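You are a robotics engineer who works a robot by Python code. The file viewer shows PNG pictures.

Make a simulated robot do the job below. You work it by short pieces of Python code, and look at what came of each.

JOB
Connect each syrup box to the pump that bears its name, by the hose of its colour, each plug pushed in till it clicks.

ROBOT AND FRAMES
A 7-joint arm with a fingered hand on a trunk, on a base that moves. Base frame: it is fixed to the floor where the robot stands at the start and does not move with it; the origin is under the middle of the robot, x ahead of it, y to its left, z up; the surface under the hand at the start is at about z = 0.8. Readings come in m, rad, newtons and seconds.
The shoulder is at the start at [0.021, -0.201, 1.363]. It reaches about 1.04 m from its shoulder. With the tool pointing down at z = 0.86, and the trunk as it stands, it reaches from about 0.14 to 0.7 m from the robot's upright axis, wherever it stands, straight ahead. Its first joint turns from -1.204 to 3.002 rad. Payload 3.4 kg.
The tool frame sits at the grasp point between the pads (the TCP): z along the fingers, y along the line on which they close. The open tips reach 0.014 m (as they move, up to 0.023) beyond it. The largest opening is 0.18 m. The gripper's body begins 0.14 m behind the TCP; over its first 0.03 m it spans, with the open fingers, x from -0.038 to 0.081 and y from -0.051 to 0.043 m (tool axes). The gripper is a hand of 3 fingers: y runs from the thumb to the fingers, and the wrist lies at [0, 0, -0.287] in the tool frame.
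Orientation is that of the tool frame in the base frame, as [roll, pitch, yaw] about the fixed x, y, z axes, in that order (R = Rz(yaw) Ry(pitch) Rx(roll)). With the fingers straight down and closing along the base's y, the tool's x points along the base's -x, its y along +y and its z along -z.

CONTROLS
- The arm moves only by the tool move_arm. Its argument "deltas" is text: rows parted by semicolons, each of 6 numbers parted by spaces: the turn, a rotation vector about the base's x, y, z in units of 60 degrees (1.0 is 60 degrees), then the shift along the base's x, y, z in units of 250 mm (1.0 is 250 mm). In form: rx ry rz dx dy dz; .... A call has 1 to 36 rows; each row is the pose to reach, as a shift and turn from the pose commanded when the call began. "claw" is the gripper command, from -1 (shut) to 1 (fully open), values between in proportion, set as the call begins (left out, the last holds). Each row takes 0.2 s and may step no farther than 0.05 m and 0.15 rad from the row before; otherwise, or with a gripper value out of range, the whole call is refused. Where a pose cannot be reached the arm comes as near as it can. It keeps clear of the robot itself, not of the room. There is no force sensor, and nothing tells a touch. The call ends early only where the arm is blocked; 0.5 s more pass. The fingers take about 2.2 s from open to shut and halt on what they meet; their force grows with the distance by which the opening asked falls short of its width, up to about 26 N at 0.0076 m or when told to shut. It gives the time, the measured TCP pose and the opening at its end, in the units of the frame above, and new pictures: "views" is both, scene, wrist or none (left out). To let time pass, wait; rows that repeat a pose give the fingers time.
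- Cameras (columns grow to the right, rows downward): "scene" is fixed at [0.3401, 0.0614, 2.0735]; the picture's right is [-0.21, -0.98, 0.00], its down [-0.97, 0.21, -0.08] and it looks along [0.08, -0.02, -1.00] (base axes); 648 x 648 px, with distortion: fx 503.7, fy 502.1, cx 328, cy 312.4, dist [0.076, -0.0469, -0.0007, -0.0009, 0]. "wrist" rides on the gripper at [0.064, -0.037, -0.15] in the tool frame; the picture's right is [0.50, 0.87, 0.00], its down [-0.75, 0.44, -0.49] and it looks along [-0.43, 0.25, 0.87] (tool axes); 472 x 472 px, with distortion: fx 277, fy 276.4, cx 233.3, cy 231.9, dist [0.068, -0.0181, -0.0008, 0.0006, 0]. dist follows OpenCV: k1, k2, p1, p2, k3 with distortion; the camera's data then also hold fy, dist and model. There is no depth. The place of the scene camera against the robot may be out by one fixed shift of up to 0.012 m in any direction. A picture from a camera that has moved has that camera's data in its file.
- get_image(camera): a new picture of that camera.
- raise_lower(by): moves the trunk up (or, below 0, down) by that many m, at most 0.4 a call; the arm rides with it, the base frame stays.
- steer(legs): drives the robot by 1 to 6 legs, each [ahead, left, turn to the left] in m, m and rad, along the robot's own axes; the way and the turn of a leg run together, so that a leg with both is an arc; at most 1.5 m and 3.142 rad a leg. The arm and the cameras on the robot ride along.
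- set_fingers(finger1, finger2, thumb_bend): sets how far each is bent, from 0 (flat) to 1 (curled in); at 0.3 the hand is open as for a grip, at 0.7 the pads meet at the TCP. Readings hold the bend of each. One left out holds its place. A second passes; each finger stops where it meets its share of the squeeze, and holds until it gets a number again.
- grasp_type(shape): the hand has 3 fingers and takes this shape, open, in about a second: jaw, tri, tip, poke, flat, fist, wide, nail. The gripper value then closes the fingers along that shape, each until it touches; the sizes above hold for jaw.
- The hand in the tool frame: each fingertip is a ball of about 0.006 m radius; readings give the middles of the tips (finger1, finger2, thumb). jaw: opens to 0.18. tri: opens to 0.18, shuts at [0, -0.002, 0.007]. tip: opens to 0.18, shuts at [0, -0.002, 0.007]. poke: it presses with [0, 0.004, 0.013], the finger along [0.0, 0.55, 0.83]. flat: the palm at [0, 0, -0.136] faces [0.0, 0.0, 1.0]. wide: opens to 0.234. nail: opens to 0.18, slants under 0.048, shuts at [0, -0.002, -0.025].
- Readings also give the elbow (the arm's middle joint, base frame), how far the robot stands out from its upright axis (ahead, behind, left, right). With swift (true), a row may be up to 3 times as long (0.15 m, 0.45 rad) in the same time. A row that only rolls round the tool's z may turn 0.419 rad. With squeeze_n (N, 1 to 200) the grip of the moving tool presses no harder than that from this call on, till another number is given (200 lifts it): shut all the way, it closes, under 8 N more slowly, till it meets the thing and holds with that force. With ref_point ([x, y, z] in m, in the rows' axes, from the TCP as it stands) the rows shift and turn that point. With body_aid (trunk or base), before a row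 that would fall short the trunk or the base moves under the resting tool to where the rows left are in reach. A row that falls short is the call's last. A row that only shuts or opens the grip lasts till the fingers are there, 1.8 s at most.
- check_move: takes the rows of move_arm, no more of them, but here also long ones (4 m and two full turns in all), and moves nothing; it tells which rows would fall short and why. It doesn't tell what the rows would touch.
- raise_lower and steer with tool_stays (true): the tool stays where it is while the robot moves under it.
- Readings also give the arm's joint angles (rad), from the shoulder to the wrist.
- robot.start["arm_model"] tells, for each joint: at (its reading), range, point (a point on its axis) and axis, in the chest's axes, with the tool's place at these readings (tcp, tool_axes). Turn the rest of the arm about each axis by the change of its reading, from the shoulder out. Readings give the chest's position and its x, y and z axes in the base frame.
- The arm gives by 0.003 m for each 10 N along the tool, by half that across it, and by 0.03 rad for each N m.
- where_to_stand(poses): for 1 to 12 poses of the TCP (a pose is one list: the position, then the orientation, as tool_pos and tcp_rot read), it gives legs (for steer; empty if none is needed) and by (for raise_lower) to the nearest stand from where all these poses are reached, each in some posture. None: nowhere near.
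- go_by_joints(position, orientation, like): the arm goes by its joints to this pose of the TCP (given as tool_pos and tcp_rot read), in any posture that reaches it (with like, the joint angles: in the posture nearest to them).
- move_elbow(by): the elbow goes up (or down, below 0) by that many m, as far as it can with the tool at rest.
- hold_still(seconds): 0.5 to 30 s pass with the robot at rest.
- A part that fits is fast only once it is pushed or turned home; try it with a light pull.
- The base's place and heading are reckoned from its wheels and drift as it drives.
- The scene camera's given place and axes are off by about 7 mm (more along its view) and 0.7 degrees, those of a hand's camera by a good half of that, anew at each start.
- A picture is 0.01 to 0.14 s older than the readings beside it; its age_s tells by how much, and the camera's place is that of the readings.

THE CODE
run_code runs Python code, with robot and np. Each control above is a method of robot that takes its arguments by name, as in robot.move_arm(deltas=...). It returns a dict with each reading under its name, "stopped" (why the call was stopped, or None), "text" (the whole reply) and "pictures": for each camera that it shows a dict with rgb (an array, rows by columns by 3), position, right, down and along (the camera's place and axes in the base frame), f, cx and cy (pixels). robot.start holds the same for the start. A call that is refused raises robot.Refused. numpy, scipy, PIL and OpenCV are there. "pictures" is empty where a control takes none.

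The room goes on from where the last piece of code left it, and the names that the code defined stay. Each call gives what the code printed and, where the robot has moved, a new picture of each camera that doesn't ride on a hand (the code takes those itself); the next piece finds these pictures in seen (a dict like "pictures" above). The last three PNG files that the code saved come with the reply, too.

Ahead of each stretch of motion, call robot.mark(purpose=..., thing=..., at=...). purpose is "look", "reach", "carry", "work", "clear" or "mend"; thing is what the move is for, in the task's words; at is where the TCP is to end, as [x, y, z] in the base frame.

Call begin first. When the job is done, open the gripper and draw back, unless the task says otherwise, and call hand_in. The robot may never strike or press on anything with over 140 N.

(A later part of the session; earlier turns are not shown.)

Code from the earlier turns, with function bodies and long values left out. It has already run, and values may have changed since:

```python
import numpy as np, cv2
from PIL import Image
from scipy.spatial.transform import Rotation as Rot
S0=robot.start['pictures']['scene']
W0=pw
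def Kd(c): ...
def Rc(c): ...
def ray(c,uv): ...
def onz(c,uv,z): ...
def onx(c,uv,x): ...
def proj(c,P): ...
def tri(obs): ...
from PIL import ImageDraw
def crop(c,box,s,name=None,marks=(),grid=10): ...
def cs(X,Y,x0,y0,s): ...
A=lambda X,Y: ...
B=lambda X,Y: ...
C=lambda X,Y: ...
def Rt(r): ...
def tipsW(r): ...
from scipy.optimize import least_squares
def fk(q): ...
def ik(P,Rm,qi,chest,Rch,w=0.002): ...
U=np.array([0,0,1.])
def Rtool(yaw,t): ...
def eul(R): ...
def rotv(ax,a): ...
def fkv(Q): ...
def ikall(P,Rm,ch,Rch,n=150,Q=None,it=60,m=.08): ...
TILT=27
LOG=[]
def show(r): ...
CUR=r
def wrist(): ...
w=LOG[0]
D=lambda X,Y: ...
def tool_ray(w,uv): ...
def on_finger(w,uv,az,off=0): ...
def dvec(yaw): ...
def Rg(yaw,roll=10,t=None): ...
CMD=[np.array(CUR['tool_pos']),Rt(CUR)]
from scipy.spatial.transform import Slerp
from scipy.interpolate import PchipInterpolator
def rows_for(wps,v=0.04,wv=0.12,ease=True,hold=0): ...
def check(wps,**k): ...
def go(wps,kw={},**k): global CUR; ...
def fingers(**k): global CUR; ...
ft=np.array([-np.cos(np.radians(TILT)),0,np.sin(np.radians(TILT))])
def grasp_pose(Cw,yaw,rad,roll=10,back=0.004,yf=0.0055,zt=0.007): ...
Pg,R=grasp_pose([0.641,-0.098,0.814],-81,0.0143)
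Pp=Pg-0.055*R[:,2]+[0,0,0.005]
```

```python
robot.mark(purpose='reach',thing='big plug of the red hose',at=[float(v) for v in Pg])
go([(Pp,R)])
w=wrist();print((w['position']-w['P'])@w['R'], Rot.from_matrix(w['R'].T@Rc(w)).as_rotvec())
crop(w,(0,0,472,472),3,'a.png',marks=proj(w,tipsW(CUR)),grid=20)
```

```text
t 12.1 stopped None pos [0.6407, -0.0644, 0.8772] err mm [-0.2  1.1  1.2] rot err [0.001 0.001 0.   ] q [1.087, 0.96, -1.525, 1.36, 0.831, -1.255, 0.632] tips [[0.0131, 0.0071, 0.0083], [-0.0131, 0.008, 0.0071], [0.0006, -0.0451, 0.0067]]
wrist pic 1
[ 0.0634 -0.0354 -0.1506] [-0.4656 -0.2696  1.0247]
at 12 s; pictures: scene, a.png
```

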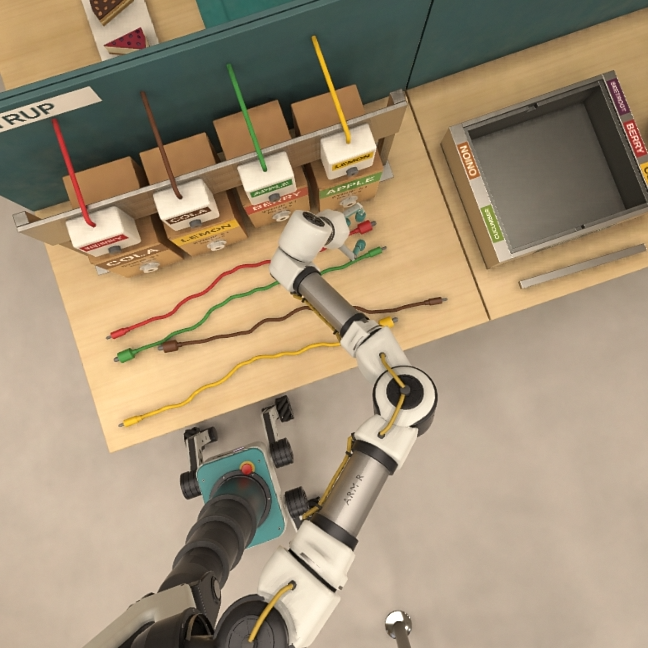

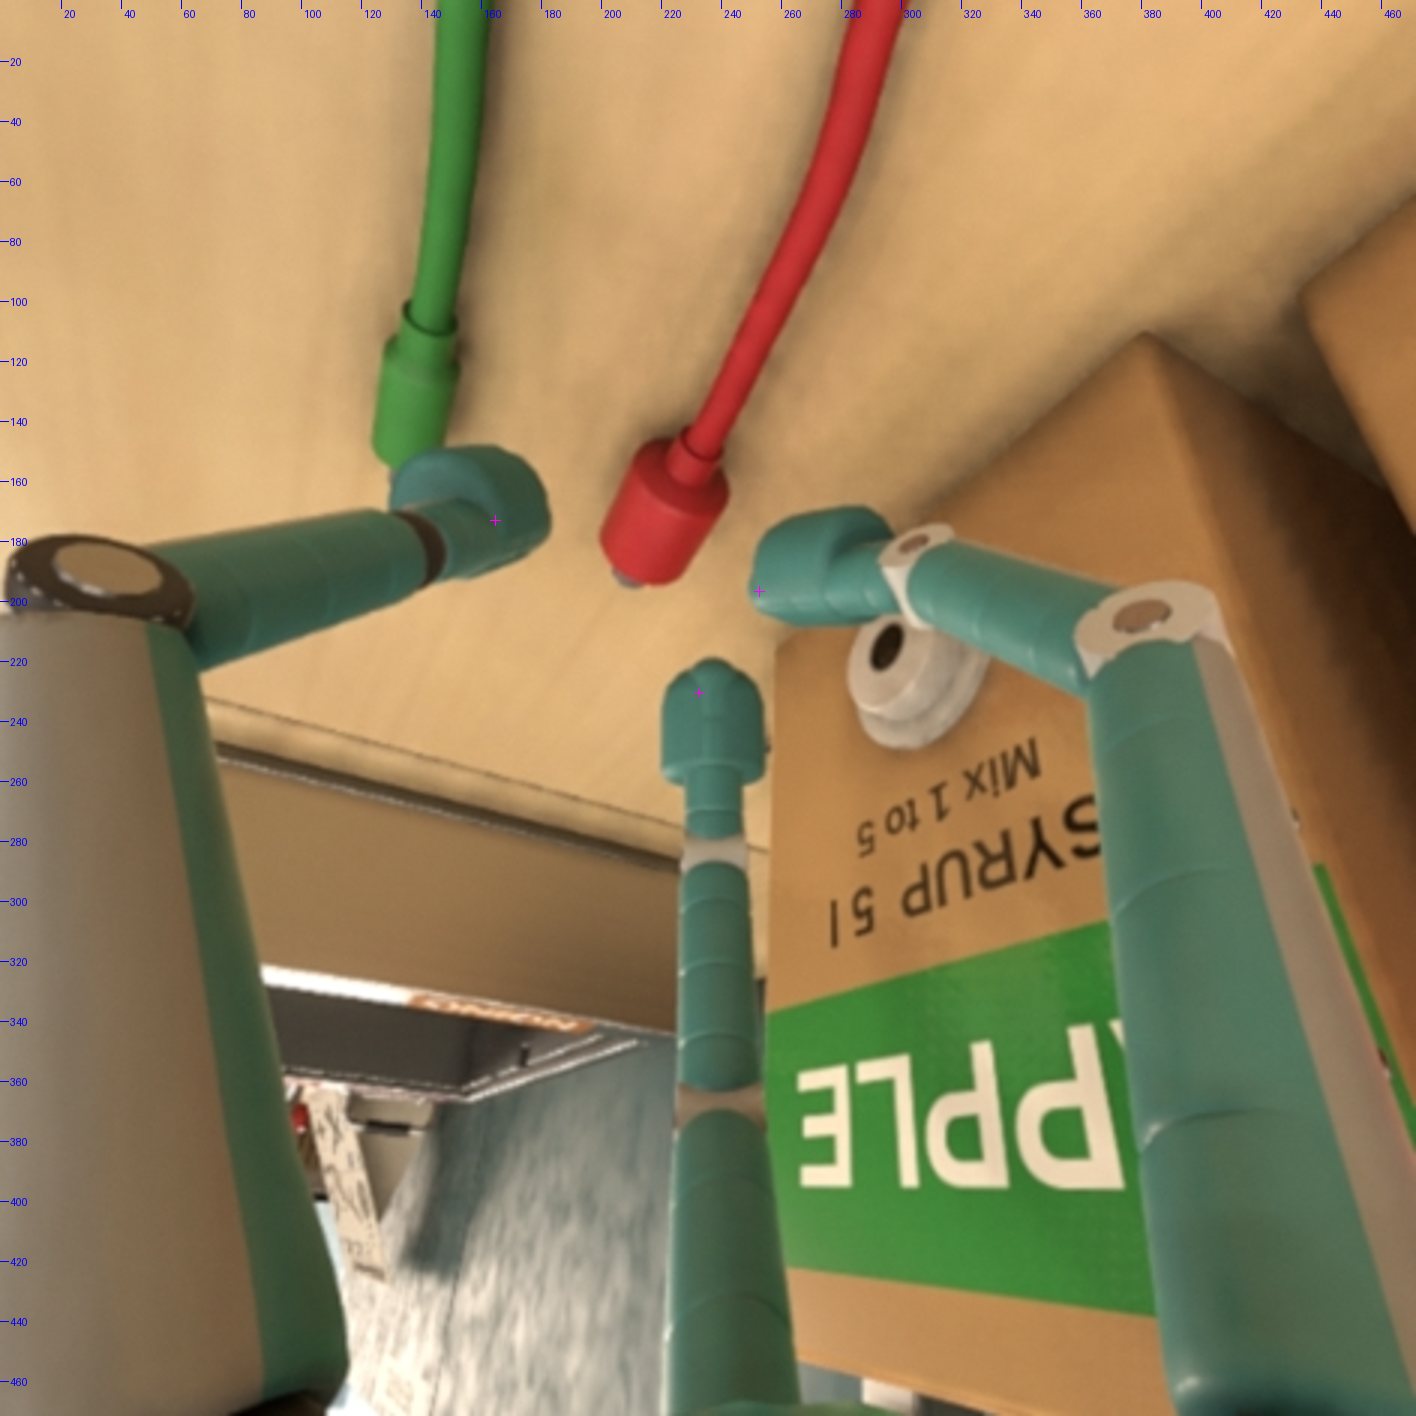

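```python
from scipy.spatial import ConvexHull
from scipy.ndimage import map_coordinates,gaussian_filter
# hand-eye: nominal + correction
RC0=Rot.from_matrix(np.array([ (l['R'].T@Rc(l)) for l in LOG]+[Rt(robot.start).T@Rc(W0)])).mean().as_matrix()
PC0=np.array([0.064,-0.037,-0.1505])
HE=np.zeros(6);HE[:3]=-0.0027*RC0[:,0]
def cam(w,he=None,d=None):
    he=HE if he is None else he
    P,R=w['P'],w['R']
    d=w.get('d') if d is None else d
    if d is not None: P=P+d[:3];R=Rot.from_rotvec(d[3:]).as_matrix()@R
    M=R@RC0@Rot.from_rotvec(he[3:]).as_matrix()
    c=dict(w);c['position']=P+R@(PC0+he[:3]);c['right'],c['down'],c['along']=M.T;return c
def axis(yaw,pit): return np.array([np.cos(pit)*np.cos(yaw),np.cos(pit)*np.sin(yaw),np.sin(pit)])
def circ(c,a,r,n=48):
    e1=np.cross(a,[0.01,0.02,1]);e1/=np.linalg.norm(e1);e2=np.cross(a,e1);t=np.linspace(0,2*np.pi,n,endpoint=False)
    return c+r*(np.cos(t)[:,None]*e1+np.sin(t)[:,None]*e2)
def hull(c,C_,a,r,L):
    uv=proj(c,np.r_[circ(C_-a*L/2,a,r),circ(C_+a*L/2,a,r)]);return uv[ConvexHull(uv).vertices]
def resample(h,n):
    h2=np.r_[h,h[:1]];s=np.r_[0,np.cumsum(np.linalg.norm(np.diff(h2,axis=0),axis=1))];t=np.linspace(0,s[-1],n,endpoint=False)
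    p=np.c_[np.interp(t,s,h2[:,0]),np.interp(t,s,h2[:,1])];tg=np.roll(p,-1,0)-np.roll(p,1,0);nr=np.c_[tg[:,1],-tg[:,0]];return p,nr/np.linalg.norm(nr,axis=1)[:,None]
def sdist(h,p):
    e=np.roll(h,-1,0)-h;n=np.c_[e[:,1],-e[:,0]];n/=np.linalg.norm(n,axis=1)[:,None]
    return ((p[:,None]-h[None])*n[None]).sum(2).max(1)
def iscol(rgb,col):
    hsv=cv2.cvtColor(np.clip(rgb,0,255).astype(np.float32).reshape(-1,1,3)/255,cv2.COLOR_RGB2HSV).reshape(-1,3);h,s,v=hsv.T
    h=np.where(h>300,h-360,h)
    if col=='red': return (h<11)&(s>.5)
    if col=='green': return (h>80)&(h<135)&(s>.3)
    if col=='yellow': return (h>35)&(h<55)&(s>.68)
    if col=='brown': return (h>5)&(h<26)&(s>.4)&(v<.58)
    if col=='teal': return (h>135)&(h<200)&(s>.15)
def edges(c,h,col,sr=4,n=90):
    img=c['rgb'].astype(float);p,nr=resample(h,n);t=np.arange(-sr-2.5,sr+2.51,.25);out=[]
    for pi,ni in zip(p,nr):
        q=pi+t[:,None]*ni
        if q.min()<0 or q.max()>img.shape[0]-1: continue
        pr=np.stack([map_coordinates(img[...,k],[q[:,1],q[:,0]],order=1) for k in range(3)],1)
        m=iscol(pr,col);tr=np.where(m[:-1]&~m[1:])[0];tr=tr[(tr>=9)&(tr<len(t)-11)]
        if not len(tr): continue
        j=tr[np.abs(t[tr]).argmin()];a,b=pr[j-8],pr[j+9]
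        if not m[j-8:j].all() or m[j+1:j+10].any() or iscol(pr[j:j+11],'teal').any(): continue
        g=np.linalg.norm(np.diff(pr[j-8:j+10],axis=0),axis=1)**2;tt=(t[j-8:j+9]+.125)
        out.append(pi+ni*(g@tt/g.sum()))
    return np.array(out).reshape(-1,2)
def fitplug(ws,col,x0,free=(0,1,2,3),srs=(6,4,2.5,2),prior=None):
    x=np.array(x0,float);free=list(free);cs_=[cam(w) if 'P' in w else w for w in ws]
    H=lambda c,x:hull(c,x[:3],axis(x[3],x[4]),x[5],x[6])
    for sr in srs:
        E=[edges(c,H(c,x),col,sr) for c in cs_]
        def res(y):
            z=x.copy();z[free]=y
            r=[sdist(H(c,z),e) for c,e in zip(cs_,E) if len(e)]
            if prior: r.append(prior(z))
            return np.concatenate(r)
        s=least_squares(res,x[free],loss='soft_l1',f_scale=.4,x_scale=np.array([.001,.001,.001,.03,.03,.001,.001])[free],diff_step=None);x[free]=s.x
    print(col,'C',x[:3],'yaw,pitch',np.degrees(x[3:5]).round(1),'r,L',x[5:],'n',[len(e) for e in E],'rms',np.sqrt(np.mean(s.fun**2)).round(2))
    ims=[]
    for c,e in zip(cs_,E):
        h=H(c,x);m=h.mean(0).astype(int);hw=int(max(25,np.ptp(h,axis=0).max()*.75));sc=max(3,int(400/hw));bx=(int(m[0]-hw),int(m[1]-hw),int(m[0]+hw),int(m[1]+hw))
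        im=crop(c,bx,sc);d=ImageDraw.Draw(im);T=lambda p:((p[0]-bx[0]+.5)*sc,(p[1]-bx[1]+.5)*sc)
        d.line([T(p) for p in np.r_[h,h[:1]]],fill=(0,255,255))
        for p in e: X,Y=T(p);d.ellipse((X-2,Y-2,X+2,Y+2),fill=(0,0,255))
        ims.append(im)
    tile(ims,'fit.png');return x,E
def tile(ims,name):
    im=Image.new('RGB',(sum(i.width for i in ims),max(i.height for i in ims)));x=0
    for i in ims: im.paste(i,(x,0));x+=i.width
    im.save(name)
print(tri([(cam(LOG[0]),D(716,481)),(cam(LOG[1]),D(664,511))]))
P_,_=tri([(cam(LOG[0]),D(716,481)),(cam(LOG[1]),D(664,511))])
x,E=fitplug(LOG[:2],'red',[*P_,np.radians(-81),0,.014,.032],free=(0,1,2,3,5,6))
```

```text
(array([ 0.6493, -0.1101,  0.798 ]), [0.0001, 0.0001])
red C [ 0.6474 -0.107   0.8032] yaw,pitch [-77.5   0. ] r,L [0.0139 0.0306] n [83, 80] rms 0.45
at 12 s; pictures: fit.png
```

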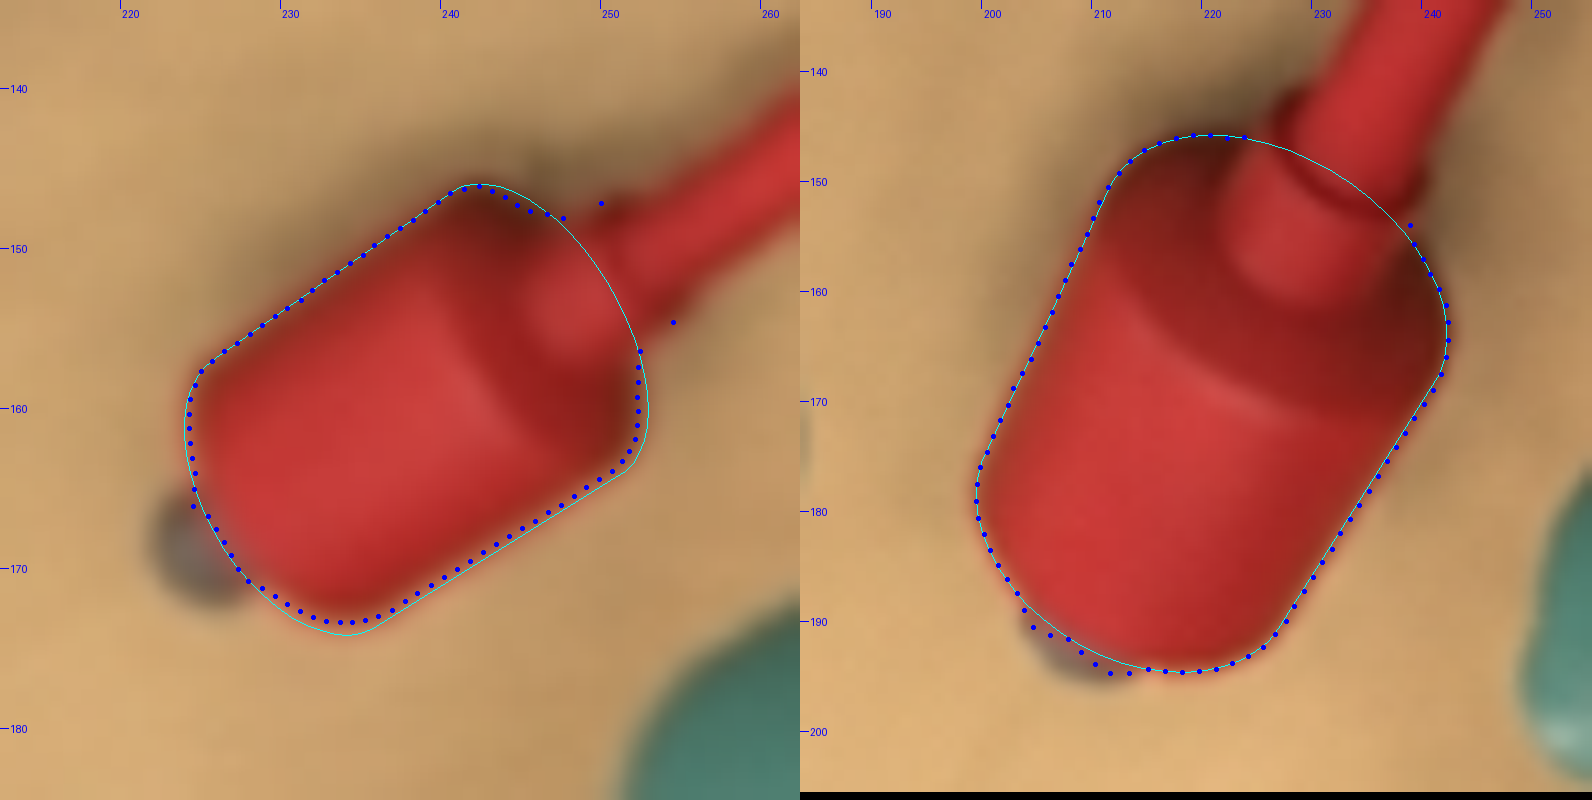

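```python
def patches(items,name,hw=12,s=12,per=5):
    ims=[]
    for c,uv,lab in items:
        u,v=int(round(uv[0])),int(round(uv[1]));im=crop(c,(u-hw,v-hw,u+hw+1,v+hw+1),s,marks=[uv],grid=5);ImageDraw.Draw(im).text((30,im.height-14),lab+' %.1f %.1f'%tuple(uv),fill=(255,255,255));ims.append(im)
    W=ims[0].width+4;rows=(len(ims)+per-1)//per;T=Image.new('RGB',(W*per,W*rows))
    for i,im in enumerate(ims): T.paste(im,(W*(i%per),W*(i//per)))
    T.save(name)
G=lambda X,Y:cs(X,Y,380,40,4);Hh=lambda X,Y:cs(X,Y,120,120,5)
OBS={'apBL':{'S':A(478,502),'W':C(308,847),0:D(985,493),1:D(1146,331)},
'beBR':{'S':A(422,465),'W':C(330,884),0:D(1049,503),1:D(1299,294)},
'apBR':{'S':A(808,402),'W':C(52,755),0:D(727,595),1:D(776,650)},
'apLabRB':{'S':A(838,297),'W':C(102,948),1:D(764,1014)},
'apLabRT':{'W':C(128,1057),0:D(641,892),1:D(786,1267)},
'apLabLB':{'S':A(478,414),'W':C(405,1050),0:D(972,715),1:D(1324,864)},
'apHole':{'S':A(657,446),'W':C(220,848),1:D(887,645)},
'beHole':{'S':A(257,530),'W':C(500,977),0:D(1260,479)},
'onionA':{'S':G(359,558),'W':Hh(432,680),0:D(349,764),1:D(407,1001)},
'onionB':{'S':G(308,419),'W':Hh(360,847),0:D(463,832),1:D(578,1031)},
'tubFar':{'S':G(277,347),'W':Hh(330,922),0:D(532,857)},
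'lemLabBL':{'S':A(557,245),'W':C(512,1420),0:D(853,1193)},
'lemLabBR':{'S':A(794,162),'W':C(286,1358),0:D(631,1162)},
'lemLabTR':{'W':C(315,1467),0:D(604,1278)},
'lemLabTL':{'W':C(557,1530),0:D(841,1341)},
}
def pic(k): return S0 if k=='S' else W0 if k=='W' else LOG[k]
for k,nm in((0,'a.png'),(1,'b.png'),('W','c.png')):
    patches([(pic(k),o[k],n) for n,o in OBS.items() if k in o],nm)
```

```text
at 12 s; pictures: a.png, b.png, c.png
```

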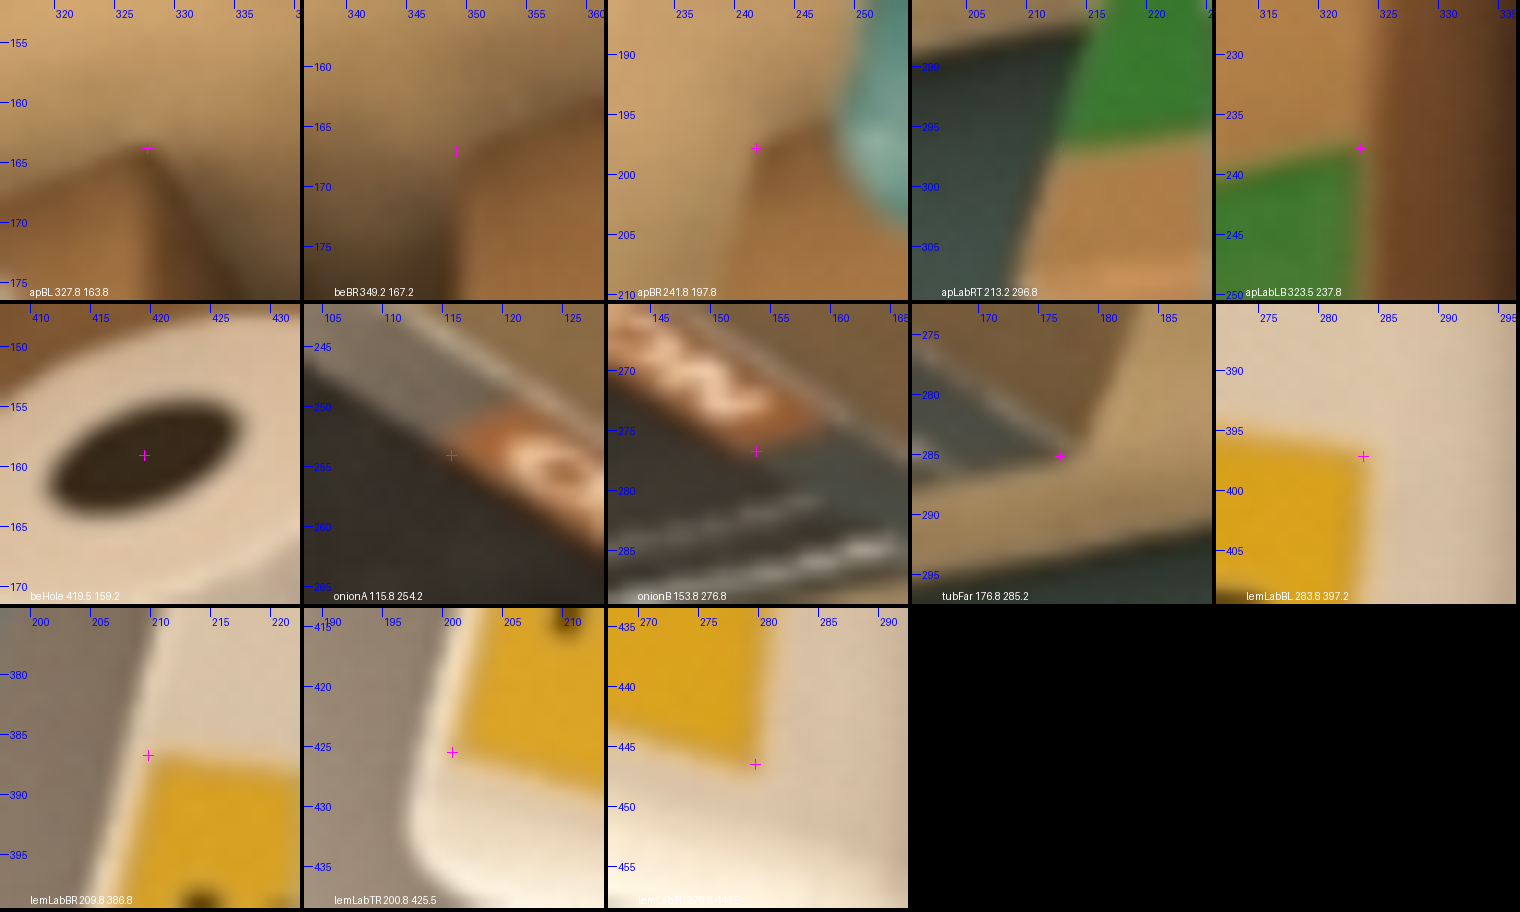

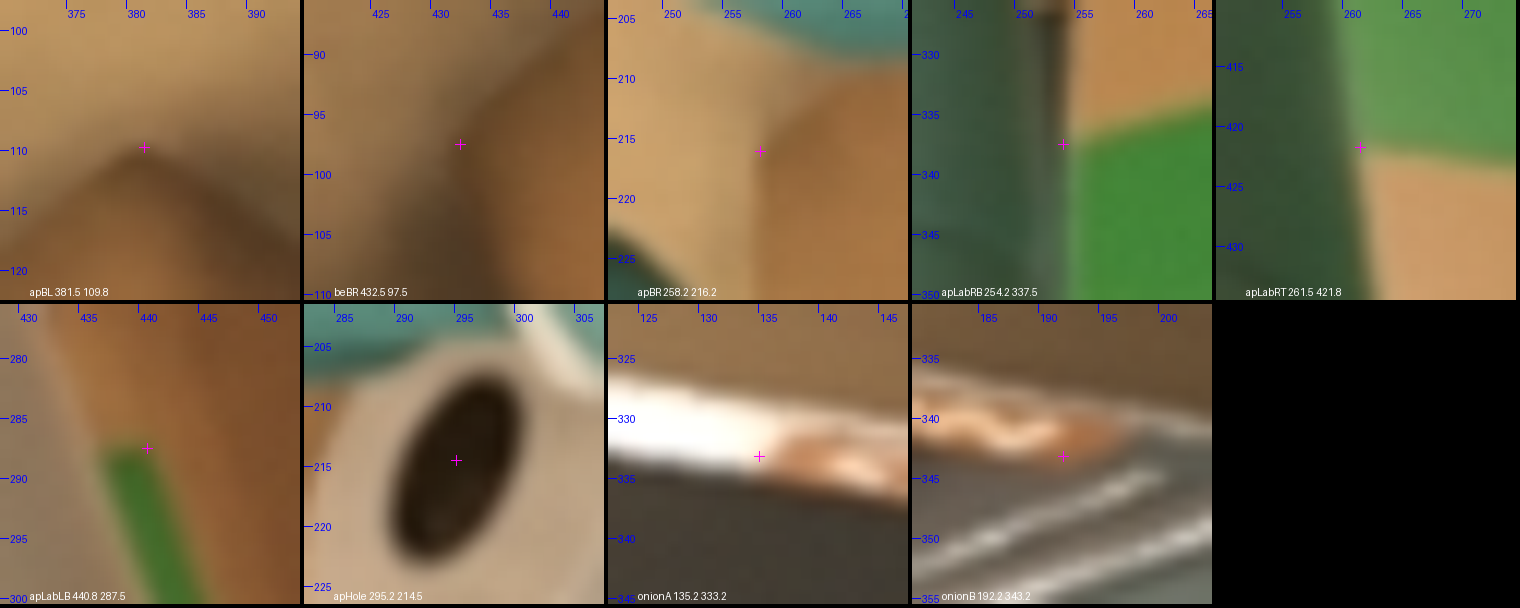

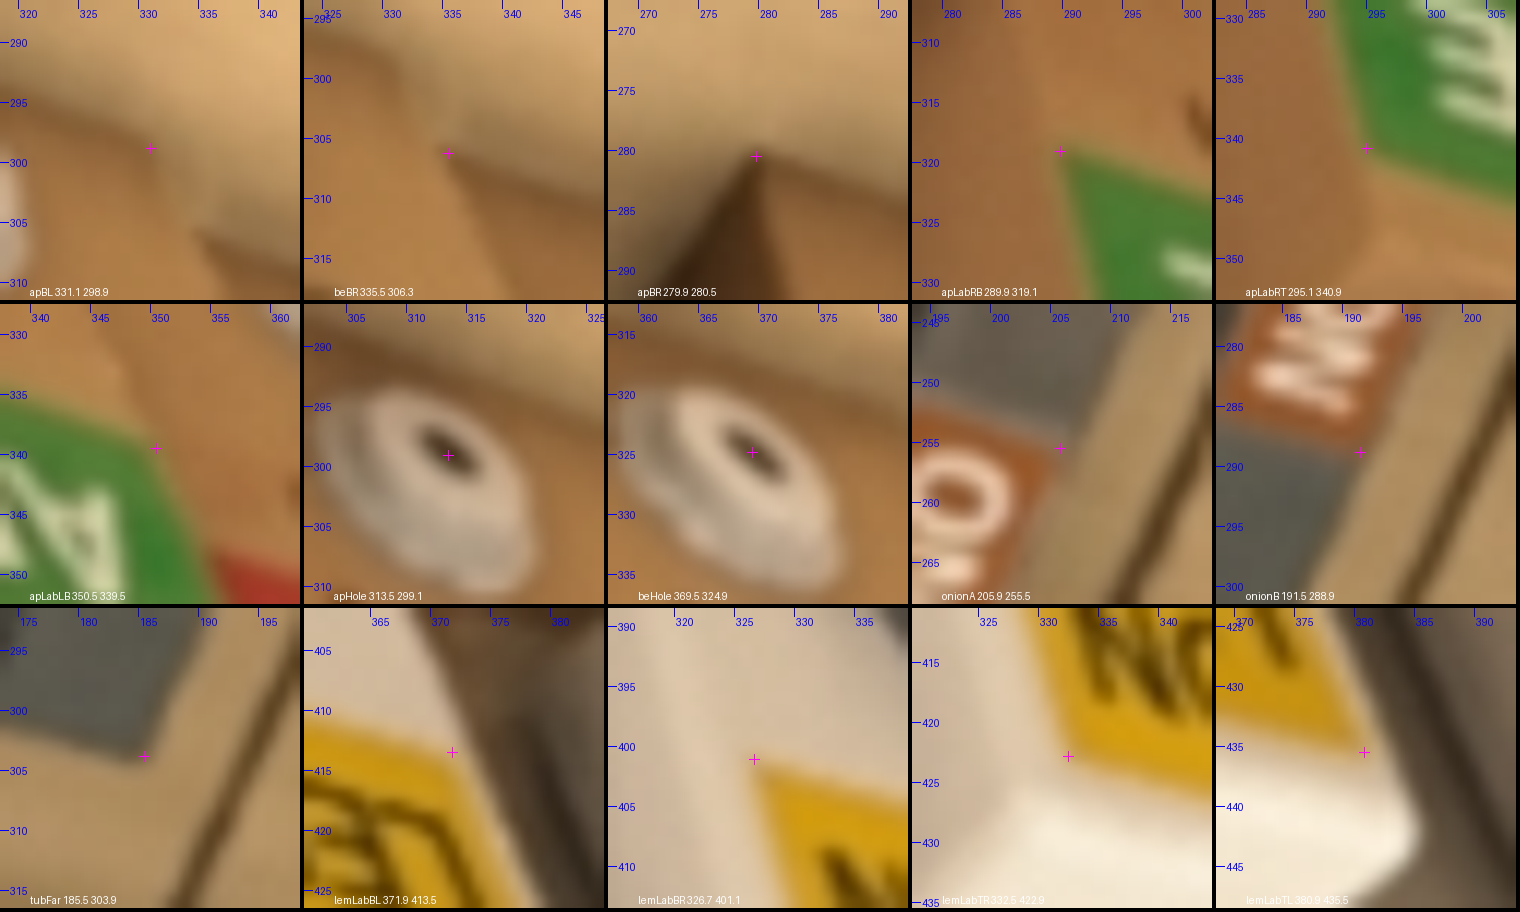

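```python
del OBS['beBR']['W']
OBS['onionA'].update({'S':G(399,545),'W':Hh(366,657)});OBS['onionB'].update({'S':G(349,407),'W':Hh(298,831)})
def hole(c,uv,hw=14):
    u,v=int(round(uv[0])),int(round(uv[1]));s=6
    g=cv2.resize(c['rgb'][v-hw:v+hw+1,u-hw:u+hw+1].astype(np.float32).mean(2),None,fx=s,fy=s,interpolation=cv2.INTER_CUBIC)
    m0=hw*s+s//2;lo=g[m0-s:m0+s,m0-s:m0+s].min()
    for it in range(3):
        th=lo+18 if it==0 else (lo+hi)/2
        n,lab=cv2.connectedComponents((g<th).astype(np.uint8));sub=g[m0-s:m0+s,m0-s:m0+s];iy,ix=np.unravel_index(sub.argmin(),sub.shape)
        m=(lab==lab[m0-s+iy,m0-s+ix]).astype(np.uint8)
        ring=cv2.dilate(m,np.ones((5*s,5*s)))-cv2.dilate(m,np.ones((3*s,3*s)));hi=np.median(g[ring>0])
    ct=max(cv2.findContours(m,cv2.RETR_EXTERNAL,cv2.CHAIN_APPROX_NONE)[0],key=len);e=cv2.fitEllipse(ct)
    return (u-hw+(e[0][0]+.5)/s-.5,v-hw+(e[0][1]+.5)/s-.5),(np.array(e[1])+1)/s,e[2]
for n,k in(('apHole',1),('beHole',0),('apHole','W'),('beHole','W')):
    h=hole(pic(k),OBS[n][k]);print(n,k,h);OBS[n][k]=h[0]
# finger 2 centre line
def centre(c,v,u0,hw=24):
    row=c['rgb'][v-1:v+2,u0-hw:u0+hw].astype(float).mean(0);g=np.linalg.norm(np.diff(row,axis=0),axis=1)**2;x=np.arange(len(g))+u0-hw+.5;o=[]
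    for sl in(slice(0,hw-5),slice(hw+5,None)):
        gg=g[sl];xx=x[sl];i=gg.argmax();k=slice(max(0,i-2),i+3);o.append(gg[k]@xx[k]/gg[k].sum())
    return round(np.mean(o),2),round(o[1]-o[0],1)
for k,vs in((0,(235,245,305,325,345,380,400,440,465)),(1,(235,240,305,325,345,380,400,440,465)),('W',(325,335,360,380,395,420,440,465))):
    print(k,[(v,centre(pic(k),v,238 if v<370 else 241,28)) for v in vs])
```

```text
apHole 1 ((295.2588119506836, 215.14128494262695), array([ 9.0228, 17.1477]), 26.362693786621094)
beHole 0 ((419.51847712198895, 159.282101949056), array([ 7.9817, 16.5061]), 68.52580261230469)
apHole W ((313.52121607462567, 298.8350664774577), array([2.4092, 5.2829]), 127.68185424804688)
beHole W ((369.7464116414388, 324.9978790283203), array([2.1909, 5.6363]), 129.67092895507812)
0 [(235, (np.float64(237.39), np.float64(34.5))), (245, (np.float64(237.12), np.float64(34.5))), (305, (np.float64(230.13), np.float64(39.0))), (325, (np.float64(238.33), np.float64(25.0))), (345, (np.float64(237.59), np.float64(38.8))), (380, (np.float64(240.08), np.float64(30.3))), (400, (np.float64(236.76), np.float64(43.1))), (440, (np.float64(242.32), np.float64(42.0))), (465, (np.float64(242.98), np.float64(46.2)))]
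1 [(235, (np.float64(237.16), np.float64(34.0))), (240, (np.float64(237.13), np.float64(34.3))), (305, (np.float64(237.98), np.float64(23.6))), (325, (np.float64(238.28), np.float64(24.6))), (345, (np.float64(240.19), np.float64(29.2))), (380, (np.float64(240.13), np.float64(29.7))), (400, (np.float64(241.25), np.float64(33.8))), (440, (np.float64(243.52), np.float64(39.6))), (465, (np.float64(244.45), np.float64(43.8)))]
W [(325, (np.float64(241.34), np.float64(38.8))), (335, (np.float64(236.7), np.float64(30.9))), (360, (np.float64(237.85), np.float64(22.5))), (380, (np.float64(238.42), np.float64(24.4))), (395, (np.float64(239.04), np.float64(27.1))), (420, (np.float64(239.85), np.float64(31.5))), (440, (np.float64(241.09), np.float64(36.2))), (465, (np.float64(242.35), np.float64(41.8)))]
at 12 s; pictures: none, as the robot has not moved
```

```python
W0d=dict(W0);W0d['P']=np.array(robot.start['tool_pos']);W0d['R']=Rt(robot.start)
e2=np.array([-.866,.5,0])
def poly(pts): 
    pts=np.array(pts);t=np.linspace(0,len(pts)-1,60);r=np.interp(t,range(len(pts)),pts[:,0]);z=np.interp(t,range(len(pts)),pts[:,1]);return r[:,None]*e2+z[:,None]*U
FP=poly([(0.016,0.007),(0.043,-0.025),(0.059,-0.071),(0.035,-0.125)])
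FOBS=np.array([(240,237.15),(305,237.98),(325,238.3),(380,240.1),(400,241.25),(440,242.8),(465,243.6)])
def toolcam(he):
    c=dict(W0);c['P']=np.zeros(3);c['R']=np.eye(3);c['d']=None;return cam(c,he)
def scam(ds):
    c=dict(S0);M=Rot.from_rotvec(ds[3:]).as_matrix()@Rc(S0);c['position']=S0['position']+ds[:3];c['right'],c['down'],c['along']=M.T;return c
def wcam0(he,dr,d):
    c=dict(W0d);Rz=Rot.from_rotvec([0,0,dr[2]]).as_matrix();o=np.array([0,0.2,0]);c['P']=Rz@(c['P']-o)+o+[dr[0],dr[1],0];c['R']=Rz@c['R'];return cam(c,he,d)
PTS={};DS=np.zeros(6);DR=np.zeros(3)
EXTRA=[]   # (fun(cams,pts,extra params), x0)
def BA(sp=0.0005,sr=0.002,verbose=True,extra=None,ex0=()):
    global HE,DS,DR
    names=[n for n in OBS if len(OBS[n])>=2];ks=sorted({k for n in names for k in OBS[n] if isinstance(k,int)})
    for n in names:
        if n not in PTS: PTS[n]=tri([(scam(DS) if k=='S' else cam(W0d) if k=='W' else cam(LOG[k]),uv) for k,uv in OBS[n].items()])[0]
    x0=np.r_[HE,DS,DR,np.zeros(6),np.concatenate([LOG[k].get('d',np.zeros(6)) for k in ks]),np.concatenate([PTS[n] for n in names]),ex0]
    i1=21+6*len(ks);i2=i1+3*len(names)
    byk={k:([i for i,n in enumerate(names) if k in OBS[n]],np.array([OBS[n][k] for n in names if k in OBS[n]])) for k in ['S','W']+ks}
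    sig={k:np.array([(.35 if 'Hole' in n and k not in('S','W') else .6) for n in names if k in OBS[n]])[:,None] for k in byk}
    def res(x,det=False):
        he,ds,dr,dw=x[:6],x[6:12],x[12:15],x[15:21];dd=x[21:i1].reshape(-1,6);X=x[i1:i2].reshape(-1,3)
        cams={'S':scam(ds),'W':wcam0(he,dr,dw)};cams.update({k:cam(LOG[k],he,d) for k,d in zip(ks,dd)})
        r=[];dt={}
        for k,(ii,uv) in byk.items():
            e=proj(cams[k],X[ii]).reshape(-1,2)-uv;r.append((e/sig[k]).ravel());dt[k]=e
        uv=proj(toolcam(he),FP);r.append((np.interp(FOBS[:,0],uv[:,1],uv[:,0])-FOBS[:,1])/.7)
        r+=[he[:3]/.003,he[3:]/.005,ds[:3]/.01,ds[3:]/.01,dr/[.006,.006,.008],dw/([sp]*3+[sr]*3),(dd/([sp]*3+[sr]*3)).ravel()]
        if extra: r.append(extra(cams,dict(zip(names,X)),x[i2:],he))
        return dt if det else np.concatenate(r)
    s=least_squares(res,x0,x_scale=.001,loss='soft_l1',f_scale=2.0,max_nfev=25);x=s.x
    HE,DS,DR=x[:6].copy(),x[6:12].copy(),x[12:15].copy()
    for k,d in zip(ks,x[21:i1].reshape(-1,6)): LOG[k]['d']=d.copy()
    cov=np.linalg.pinv(s.jac.T@s.jac);sd=np.sqrt(np.diag(cov))
    for i,n in enumerate(names): PTS[n]=x[i1+3*i:i1+3*i+3].copy()
    print('cost',round(s.cost,1),'nres',len(s.fun),'npar',len(x),'\nHE',HE,'sd',sd[:6],'\nDS',DS,'DR',DR)
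    dt=res(x,True)
    for k in dt:
        bad=[(names[i],e.round(1)) for i,e in zip(byk[k][0],dt[k]) if np.linalg.norm(e)>1.3]
        print(k,'rms',np.sqrt((dt[k]**2).mean()).round(2),LOG[k]['d'] if isinstance(k,int) else '',bad)
    if verbose:
        for i,n in enumerate(names): print(n,PTS[n],(sd[i1+3*i:i1+3*i+3]*1e3).round(1))
    return x[i2:],sd[i2:]
def ex(cams,X,p,he):
    r=[sdist(hull(cams[k],p[:3],axis(p[3],0),p[4],p[5]),e)/1.5 for k,e in zip((0,1),E)]
    zt=p[2]-p[4]
    r.append(np.array([X['apBL'][2]-zt,X['apBR'][2]-zt,X['beBR'][2]-zt,X['apHole'][2]-X['beHole'][2]])/.001)
    r.append((proj(cams['S'],p[:3])-A(750,582))/.5)
    return np.concatenate(r)
p,sd=BA(extra=ex,ex0=[.642,-.1,.812,-1.36,.0135,.03]);print(p,sd,np.degrees(p[3]))
```

```text
cost 41.9 nres 305 npar 84 
HE [-0.0052 -0.0005 -0.0014  0.0028  0.0029  0.0083] sd [0.0017 0.0013 0.0029 0.0026 0.0031 0.0044] 
DS [ 0.0045 -0.0019 -0.0065 -0.0044 -0.0021  0.0066] DR [ 0.0016 -0.0025  0.0059]
S rms 0.43  [('beBR', array([-0.2,  1.3]))]
W rms 0.49  [('apLabRT', array([0.2, 2.1]))]
0 rms 0.75 [ 0.0002  0.0002  0.0001  0.0003 -0.0003 -0.    ] [('apLabRT', array([2.6, 1.6])), ('onionA', array([-0.4, -1.6]))]
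1 rms 0.45 [-0.0003 -0.0002 -0.0001  0.0009 -0.0007 -0.0002] [('apLabRT', array([-1.6, -0.6]))]
apBL [0.705  0.0025 0.8021] [1.8 1.6 3.4]
beBR [0.7223 0.0249 0.8013] [2.1 1.7 3.5]
apBR [ 0.7203 -0.1429  0.8018] [1.5 1.7 3.4]
apLabRB [ 0.7189 -0.1433  0.9268] [1.5 1.8 3. ]
apLabRT [ 0.7229 -0.1406  0.9822] [1.6 2.  3. ]
apLabLB [0.7031 0.0016 0.9271] [1.8 1.6 3. ]
apHole [ 0.6992 -0.072   0.8496] [1.6 1.7 3.2]
beHole [0.6983 0.0964 0.8498] [2.1 1.7 3.3]
onionA [ 0.6909 -0.3828  0.8932] [1.8 2.1 3.4]
onionB [ 0.7786 -0.3705  0.8949] [1.9 2.2 3.4]
tubFar [ 0.8192 -0.3377  0.8956] [2.1 2.3 3.6]
lemLabBL [ 0.7062 -0.0272  1.0806] [1.8 1.7 2.8]
lemLabBR [ 0.7167 -0.1107  1.0808] [1.6 1.8 2.9]
lemLabTR [ 0.7175 -0.1112  1.1115] [1.6 1.9 2.8]
lemLabTL [ 0.7072 -0.0272  1.1114] [1.9 1.8 2.8]
[ 0.645  -0.1003  0.8149 -1.3567  0.0132  0.0295] [0.0013 0.0016 0.0033 0.0172 0.0002 0.0007] -77.73534302831857
at 12 s; pictures: none, as the robot has not moved
```

```python
del OBS['apLabRT'][1]
p,sd=BA(extra=ex,ex0=p,verbose=False);print(p,np.degrees(p[3]))
RB,LB=0.013,0.030
Pg,R=grasp_pose(p[:3],np.degrees(p[3]),RB,roll=7,back=0.003,zt=0.008);print(Pg)
off=np.array(CUR['tool_pos'])-CMD[0];print(off)
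go([(Pg-0.025*R[:,2]-off*.5,R),(Pg-off*.5,R)],v=0.02)
w=wrist()
def balls(w,name,box=(120,110,330,280),s=6,hulls=()):
    c=cam(w);im=crop(c,box,s);d=ImageDraw.Draw(im);T=lambda p:((p[0]-box[0]+.5)*s,(p[1]-box[1]+.5)*s)
    for t in w['P']+w['tips']@w['R'].T:
        v=t-c['position'];uv=proj(c,circ(t,v/np.linalg.norm(v),.006));d.line([T(q) for q in np.r_[uv,uv[:1]]],fill=(255,0,255))
    for h in hulls: d.line([T(q) for q in np.r_[h,h[:1]]],fill=(0,255,255))
    im.save(name)
balls(w,'a.png',hulls=[hull(cam(w),p[:3],axis(p[3],0),p[4],p[5])])
```

```text
cost 24.4 nres 303 npar 84 
HE [-0.0043 -0.001  -0.0013  0.002   0.0028  0.0079] sd [0.0017 0.0013 0.0028 0.0026 0.0031 0.0044] 
DS [ 0.0028 -0.002  -0.0035 -0.0041 -0.0026  0.007 ] DR [ 0.0014 -0.0039  0.0062]
S rms 0.45  [('beBR', array([-0.3,  1.4]))]
W rms 0.25  []
0 rms 0.4 [ 0.0002  0.0002  0.      0.001  -0.0009 -0.0006] [('onionA', array([-0.4, -1.3]))]
1 rms 0.14 [-0.0002 -0.0002 -0.      0.      0.0003  0.0001] []
[ 0.645  -0.1007  0.8136 -1.3564  0.0133  0.0296] -77.71612751094702
[ 0.6559 -0.0916  0.8224]
[-0.0002  0.0011  0.0012]
t 13.7 stopped None pos [0.6567, -0.0898, 0.8238] err mm [0.7 2.3 2.1] rot err [ 0.001 -0.003 -0.001] q [1.042, 0.848, -1.539, 1.084, 0.867, -1.112, 0.463] tips [[0.0134, 0.0069, 0.007], [-0.0131, 0.008, 0.0071], [0.0006, -0.0451, 0.0067]]
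wrist pic 2
at 14 s; pictures: scene, a.png
```

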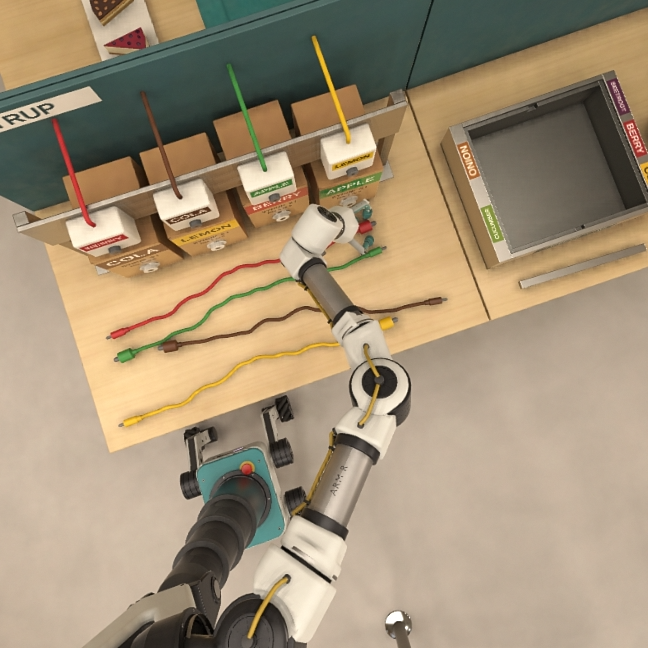

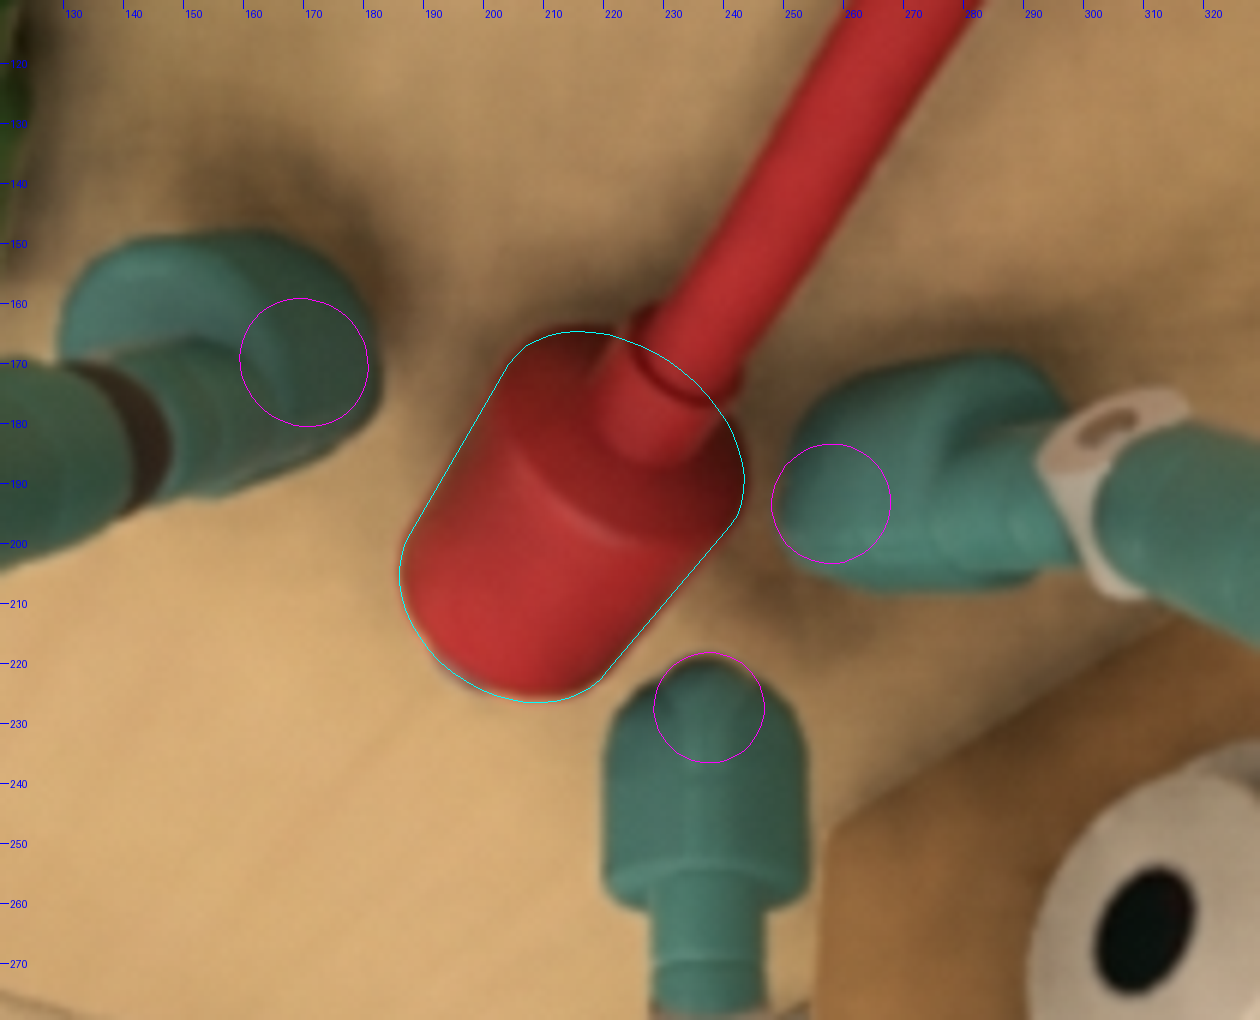

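```python
OBS['apHole'][2]=hole(LOG[2],(310.3,264.5),18)[0]
go([(CMD[0]+(Pg+0.0007*dvec(-77.7)-np.array(CUR['tool_pos'])),R)])
fingers(finger1=0.69,finger2=0.69,thumb_bend=0.70)
w=wrist()
balls(w,'a.png',hulls=[hull(cam(w),p[:3],axis(p[3],0),p[4],p[5])])
```

```text
t 14.3 stopped None pos [0.6571, -0.0927, 0.8215] err mm [1.8 1.9 1.2] rot err [ 0.001 -0.005  0.   ] q [1.038, 0.848, -1.538, 1.079, 0.867, -1.107, 0.461] tips [[0.0129, 0.0068, 0.0083], [-0.0131, 0.008, 0.0071], [0.0006, -0.0451, 0.0067]]
t 15.6 None pos [0.655, -0.0935, 0.8223] bend [0.69, 0.69, 0.64] w 0.0192 tips [[0.0086, 0.0037, 0.0064], [-0.007, 0.0057, 0.0085], [0.0003, -0.0288, 0.0109]]
wrist pic 3
at 16 s; pictures: scene, a.png
```

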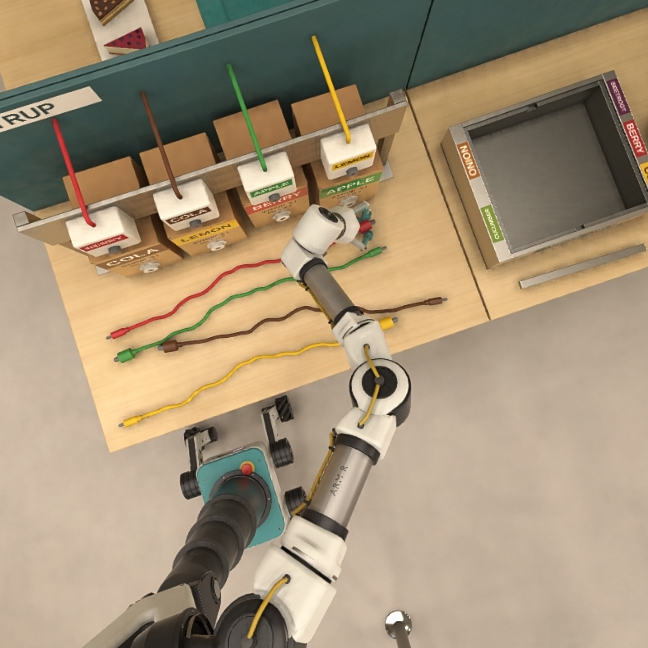

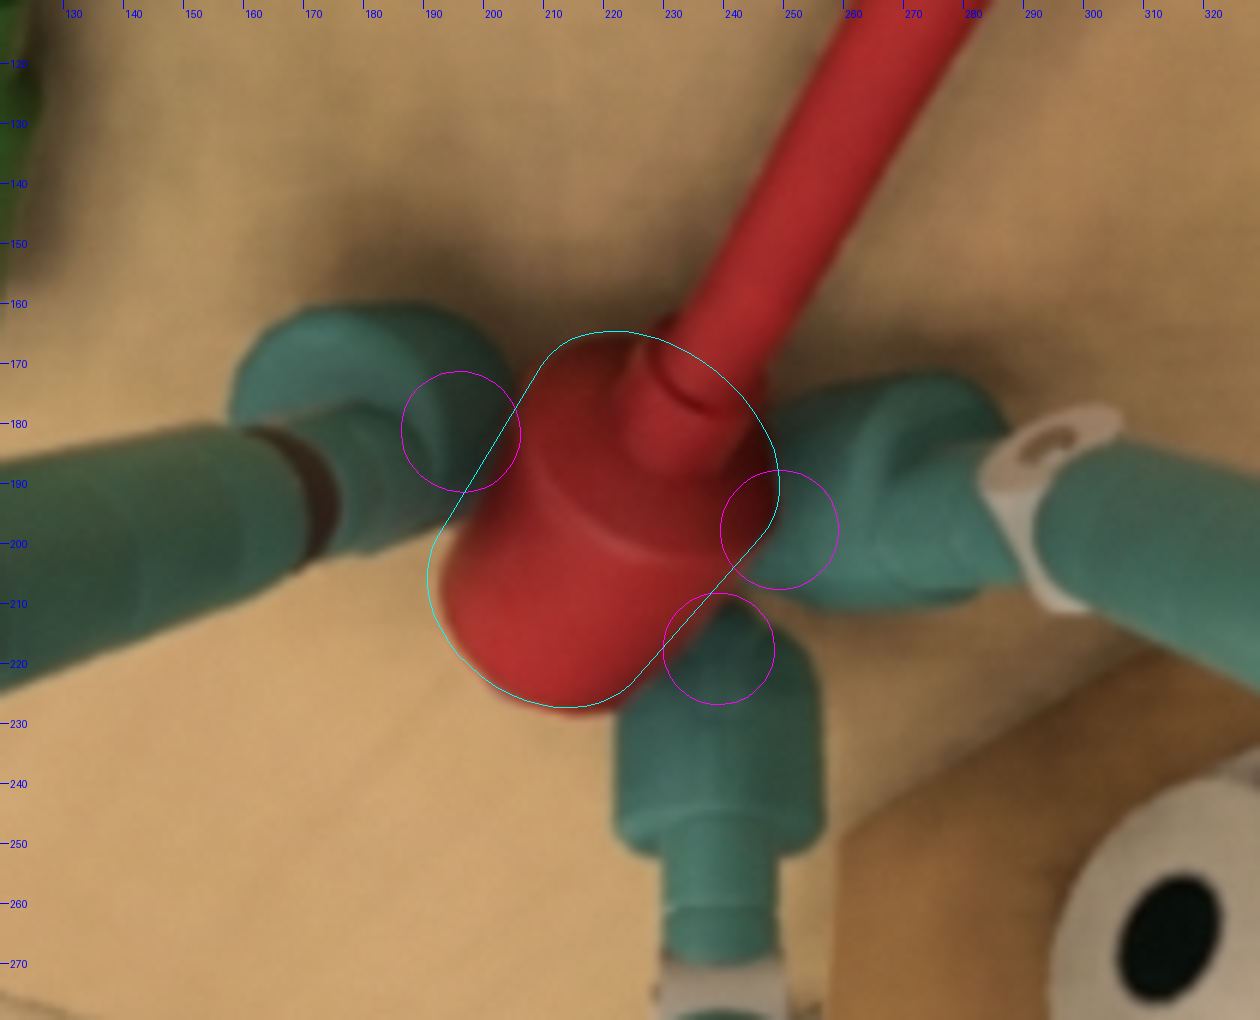

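```python
x,E3=fitplug([LOG[3]],'red',[*p[:3],p[3],0,p[4],p[5]],free=(0,1,2,3))
def inhand(w,x): return (x[:3]-w['P'])@w['R'],axis(x[3],x[4])@w['R']
ch_,ah_=inhand(LOG[3],x);print('in hand',ch_,ah_,ft)
sc=scam(DS)
for nm,a,b in(('apple',A(478,414),A(838,297)),('berry',A(47,508),A(408,389)),('lemon',B(657,397),B(1017,279)),('cola',B(232,553),B(592,416))):
    pa,pb=onz(sc,a,.927),onz(sc,b,.927);print(nm,pa,pb,np.degrees(np.arctan2(pb[0]-pa[0],pa[1]-pb[1])))
pa,pb=onz(cam(LOG[0]),D(1049,503),.801),onz(cam(LOG[0]),D(1415,360),.801);print('berry foot',np.degrees(np.arctan2(pa[0]-pb[0],pb[1]-pa[1])))
def hand_for(Cw,yaw,roll=7,pit=0):
    # tool pose that puts the held plug's centre at Cw with its axis along yaw
    R=Rg(yaw,roll);a=R@ah_;t=axis(np.radians(yaw),np.radians(pit));v=np.cross(a,t)
    if np.linalg.norm(v)>1e-9: R=Rot.from_rotvec(v/np.linalg.norm(v)*np.arcsin(np.linalg.norm(v))).as_matrix()@R
    return np.array(Cw)-R@ch_,R
Hh_=PTS['beHole'];yb=6.5
wps=[hand_for([0.638,-0.092,0.85],-75),hand_for([0.60,0.0,0.875],-40),hand_for(Hh_-dvec(yb)*0.085+[0,-.005,0.006],0),hand_for(Hh_-dvec(yb)*0.062,yb)]
robot.mark(purpose='carry',thing='big plug of the red hose to the BERRY box',at=[float(v) for v in wps[-1][0]])
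go(wps,v=0.03)
w=wrist();crop(w,(0,0,472,472),3,'a.png',grid=20)
```

```text
red C [ 0.646  -0.1007  0.8141] yaw,pitch [-73.   0.] r,L [0.0133 0.0296] n [57] rms 0.36
in hand [-0.0014 -0.0113  0.0084] [-0.8833  0.0814  0.4616] [-0.891  0.     0.454]
apple [0.7028 0.0022 0.927 ] [ 0.7199 -0.1433  0.927 ] 6.715799208414817
berry [0.6993 0.1717 0.927 ] [0.7178 0.0267 0.927 ] 7.26253956134378
lemon [0.6574 0.3379 0.927 ] [0.6758 0.1957 0.927 ] 7.396396696120681
cola [0.6292 0.5032 0.927 ] [0.6549 0.3631 0.927 ] 10.391176768109503
berry foot 7.114604688889188
t 19.6 stopped None pos [0.6313, 0.0995, 0.8573] err mm [-0.1 -0.3  0.6] rot err [ 0.004  0.003 -0.001] q [1.114, 1.11, -1.681, 1.655, 0.937, -0.668, -0.586] tips [[0.0098, 0.0025, 0.0069], [-0.0059, 0.0035, 0.0065], [0.0002, -0.0296, 0.0113]]
wrist pic 4
at 20 s; pictures: scene, fit.png, a.png
```

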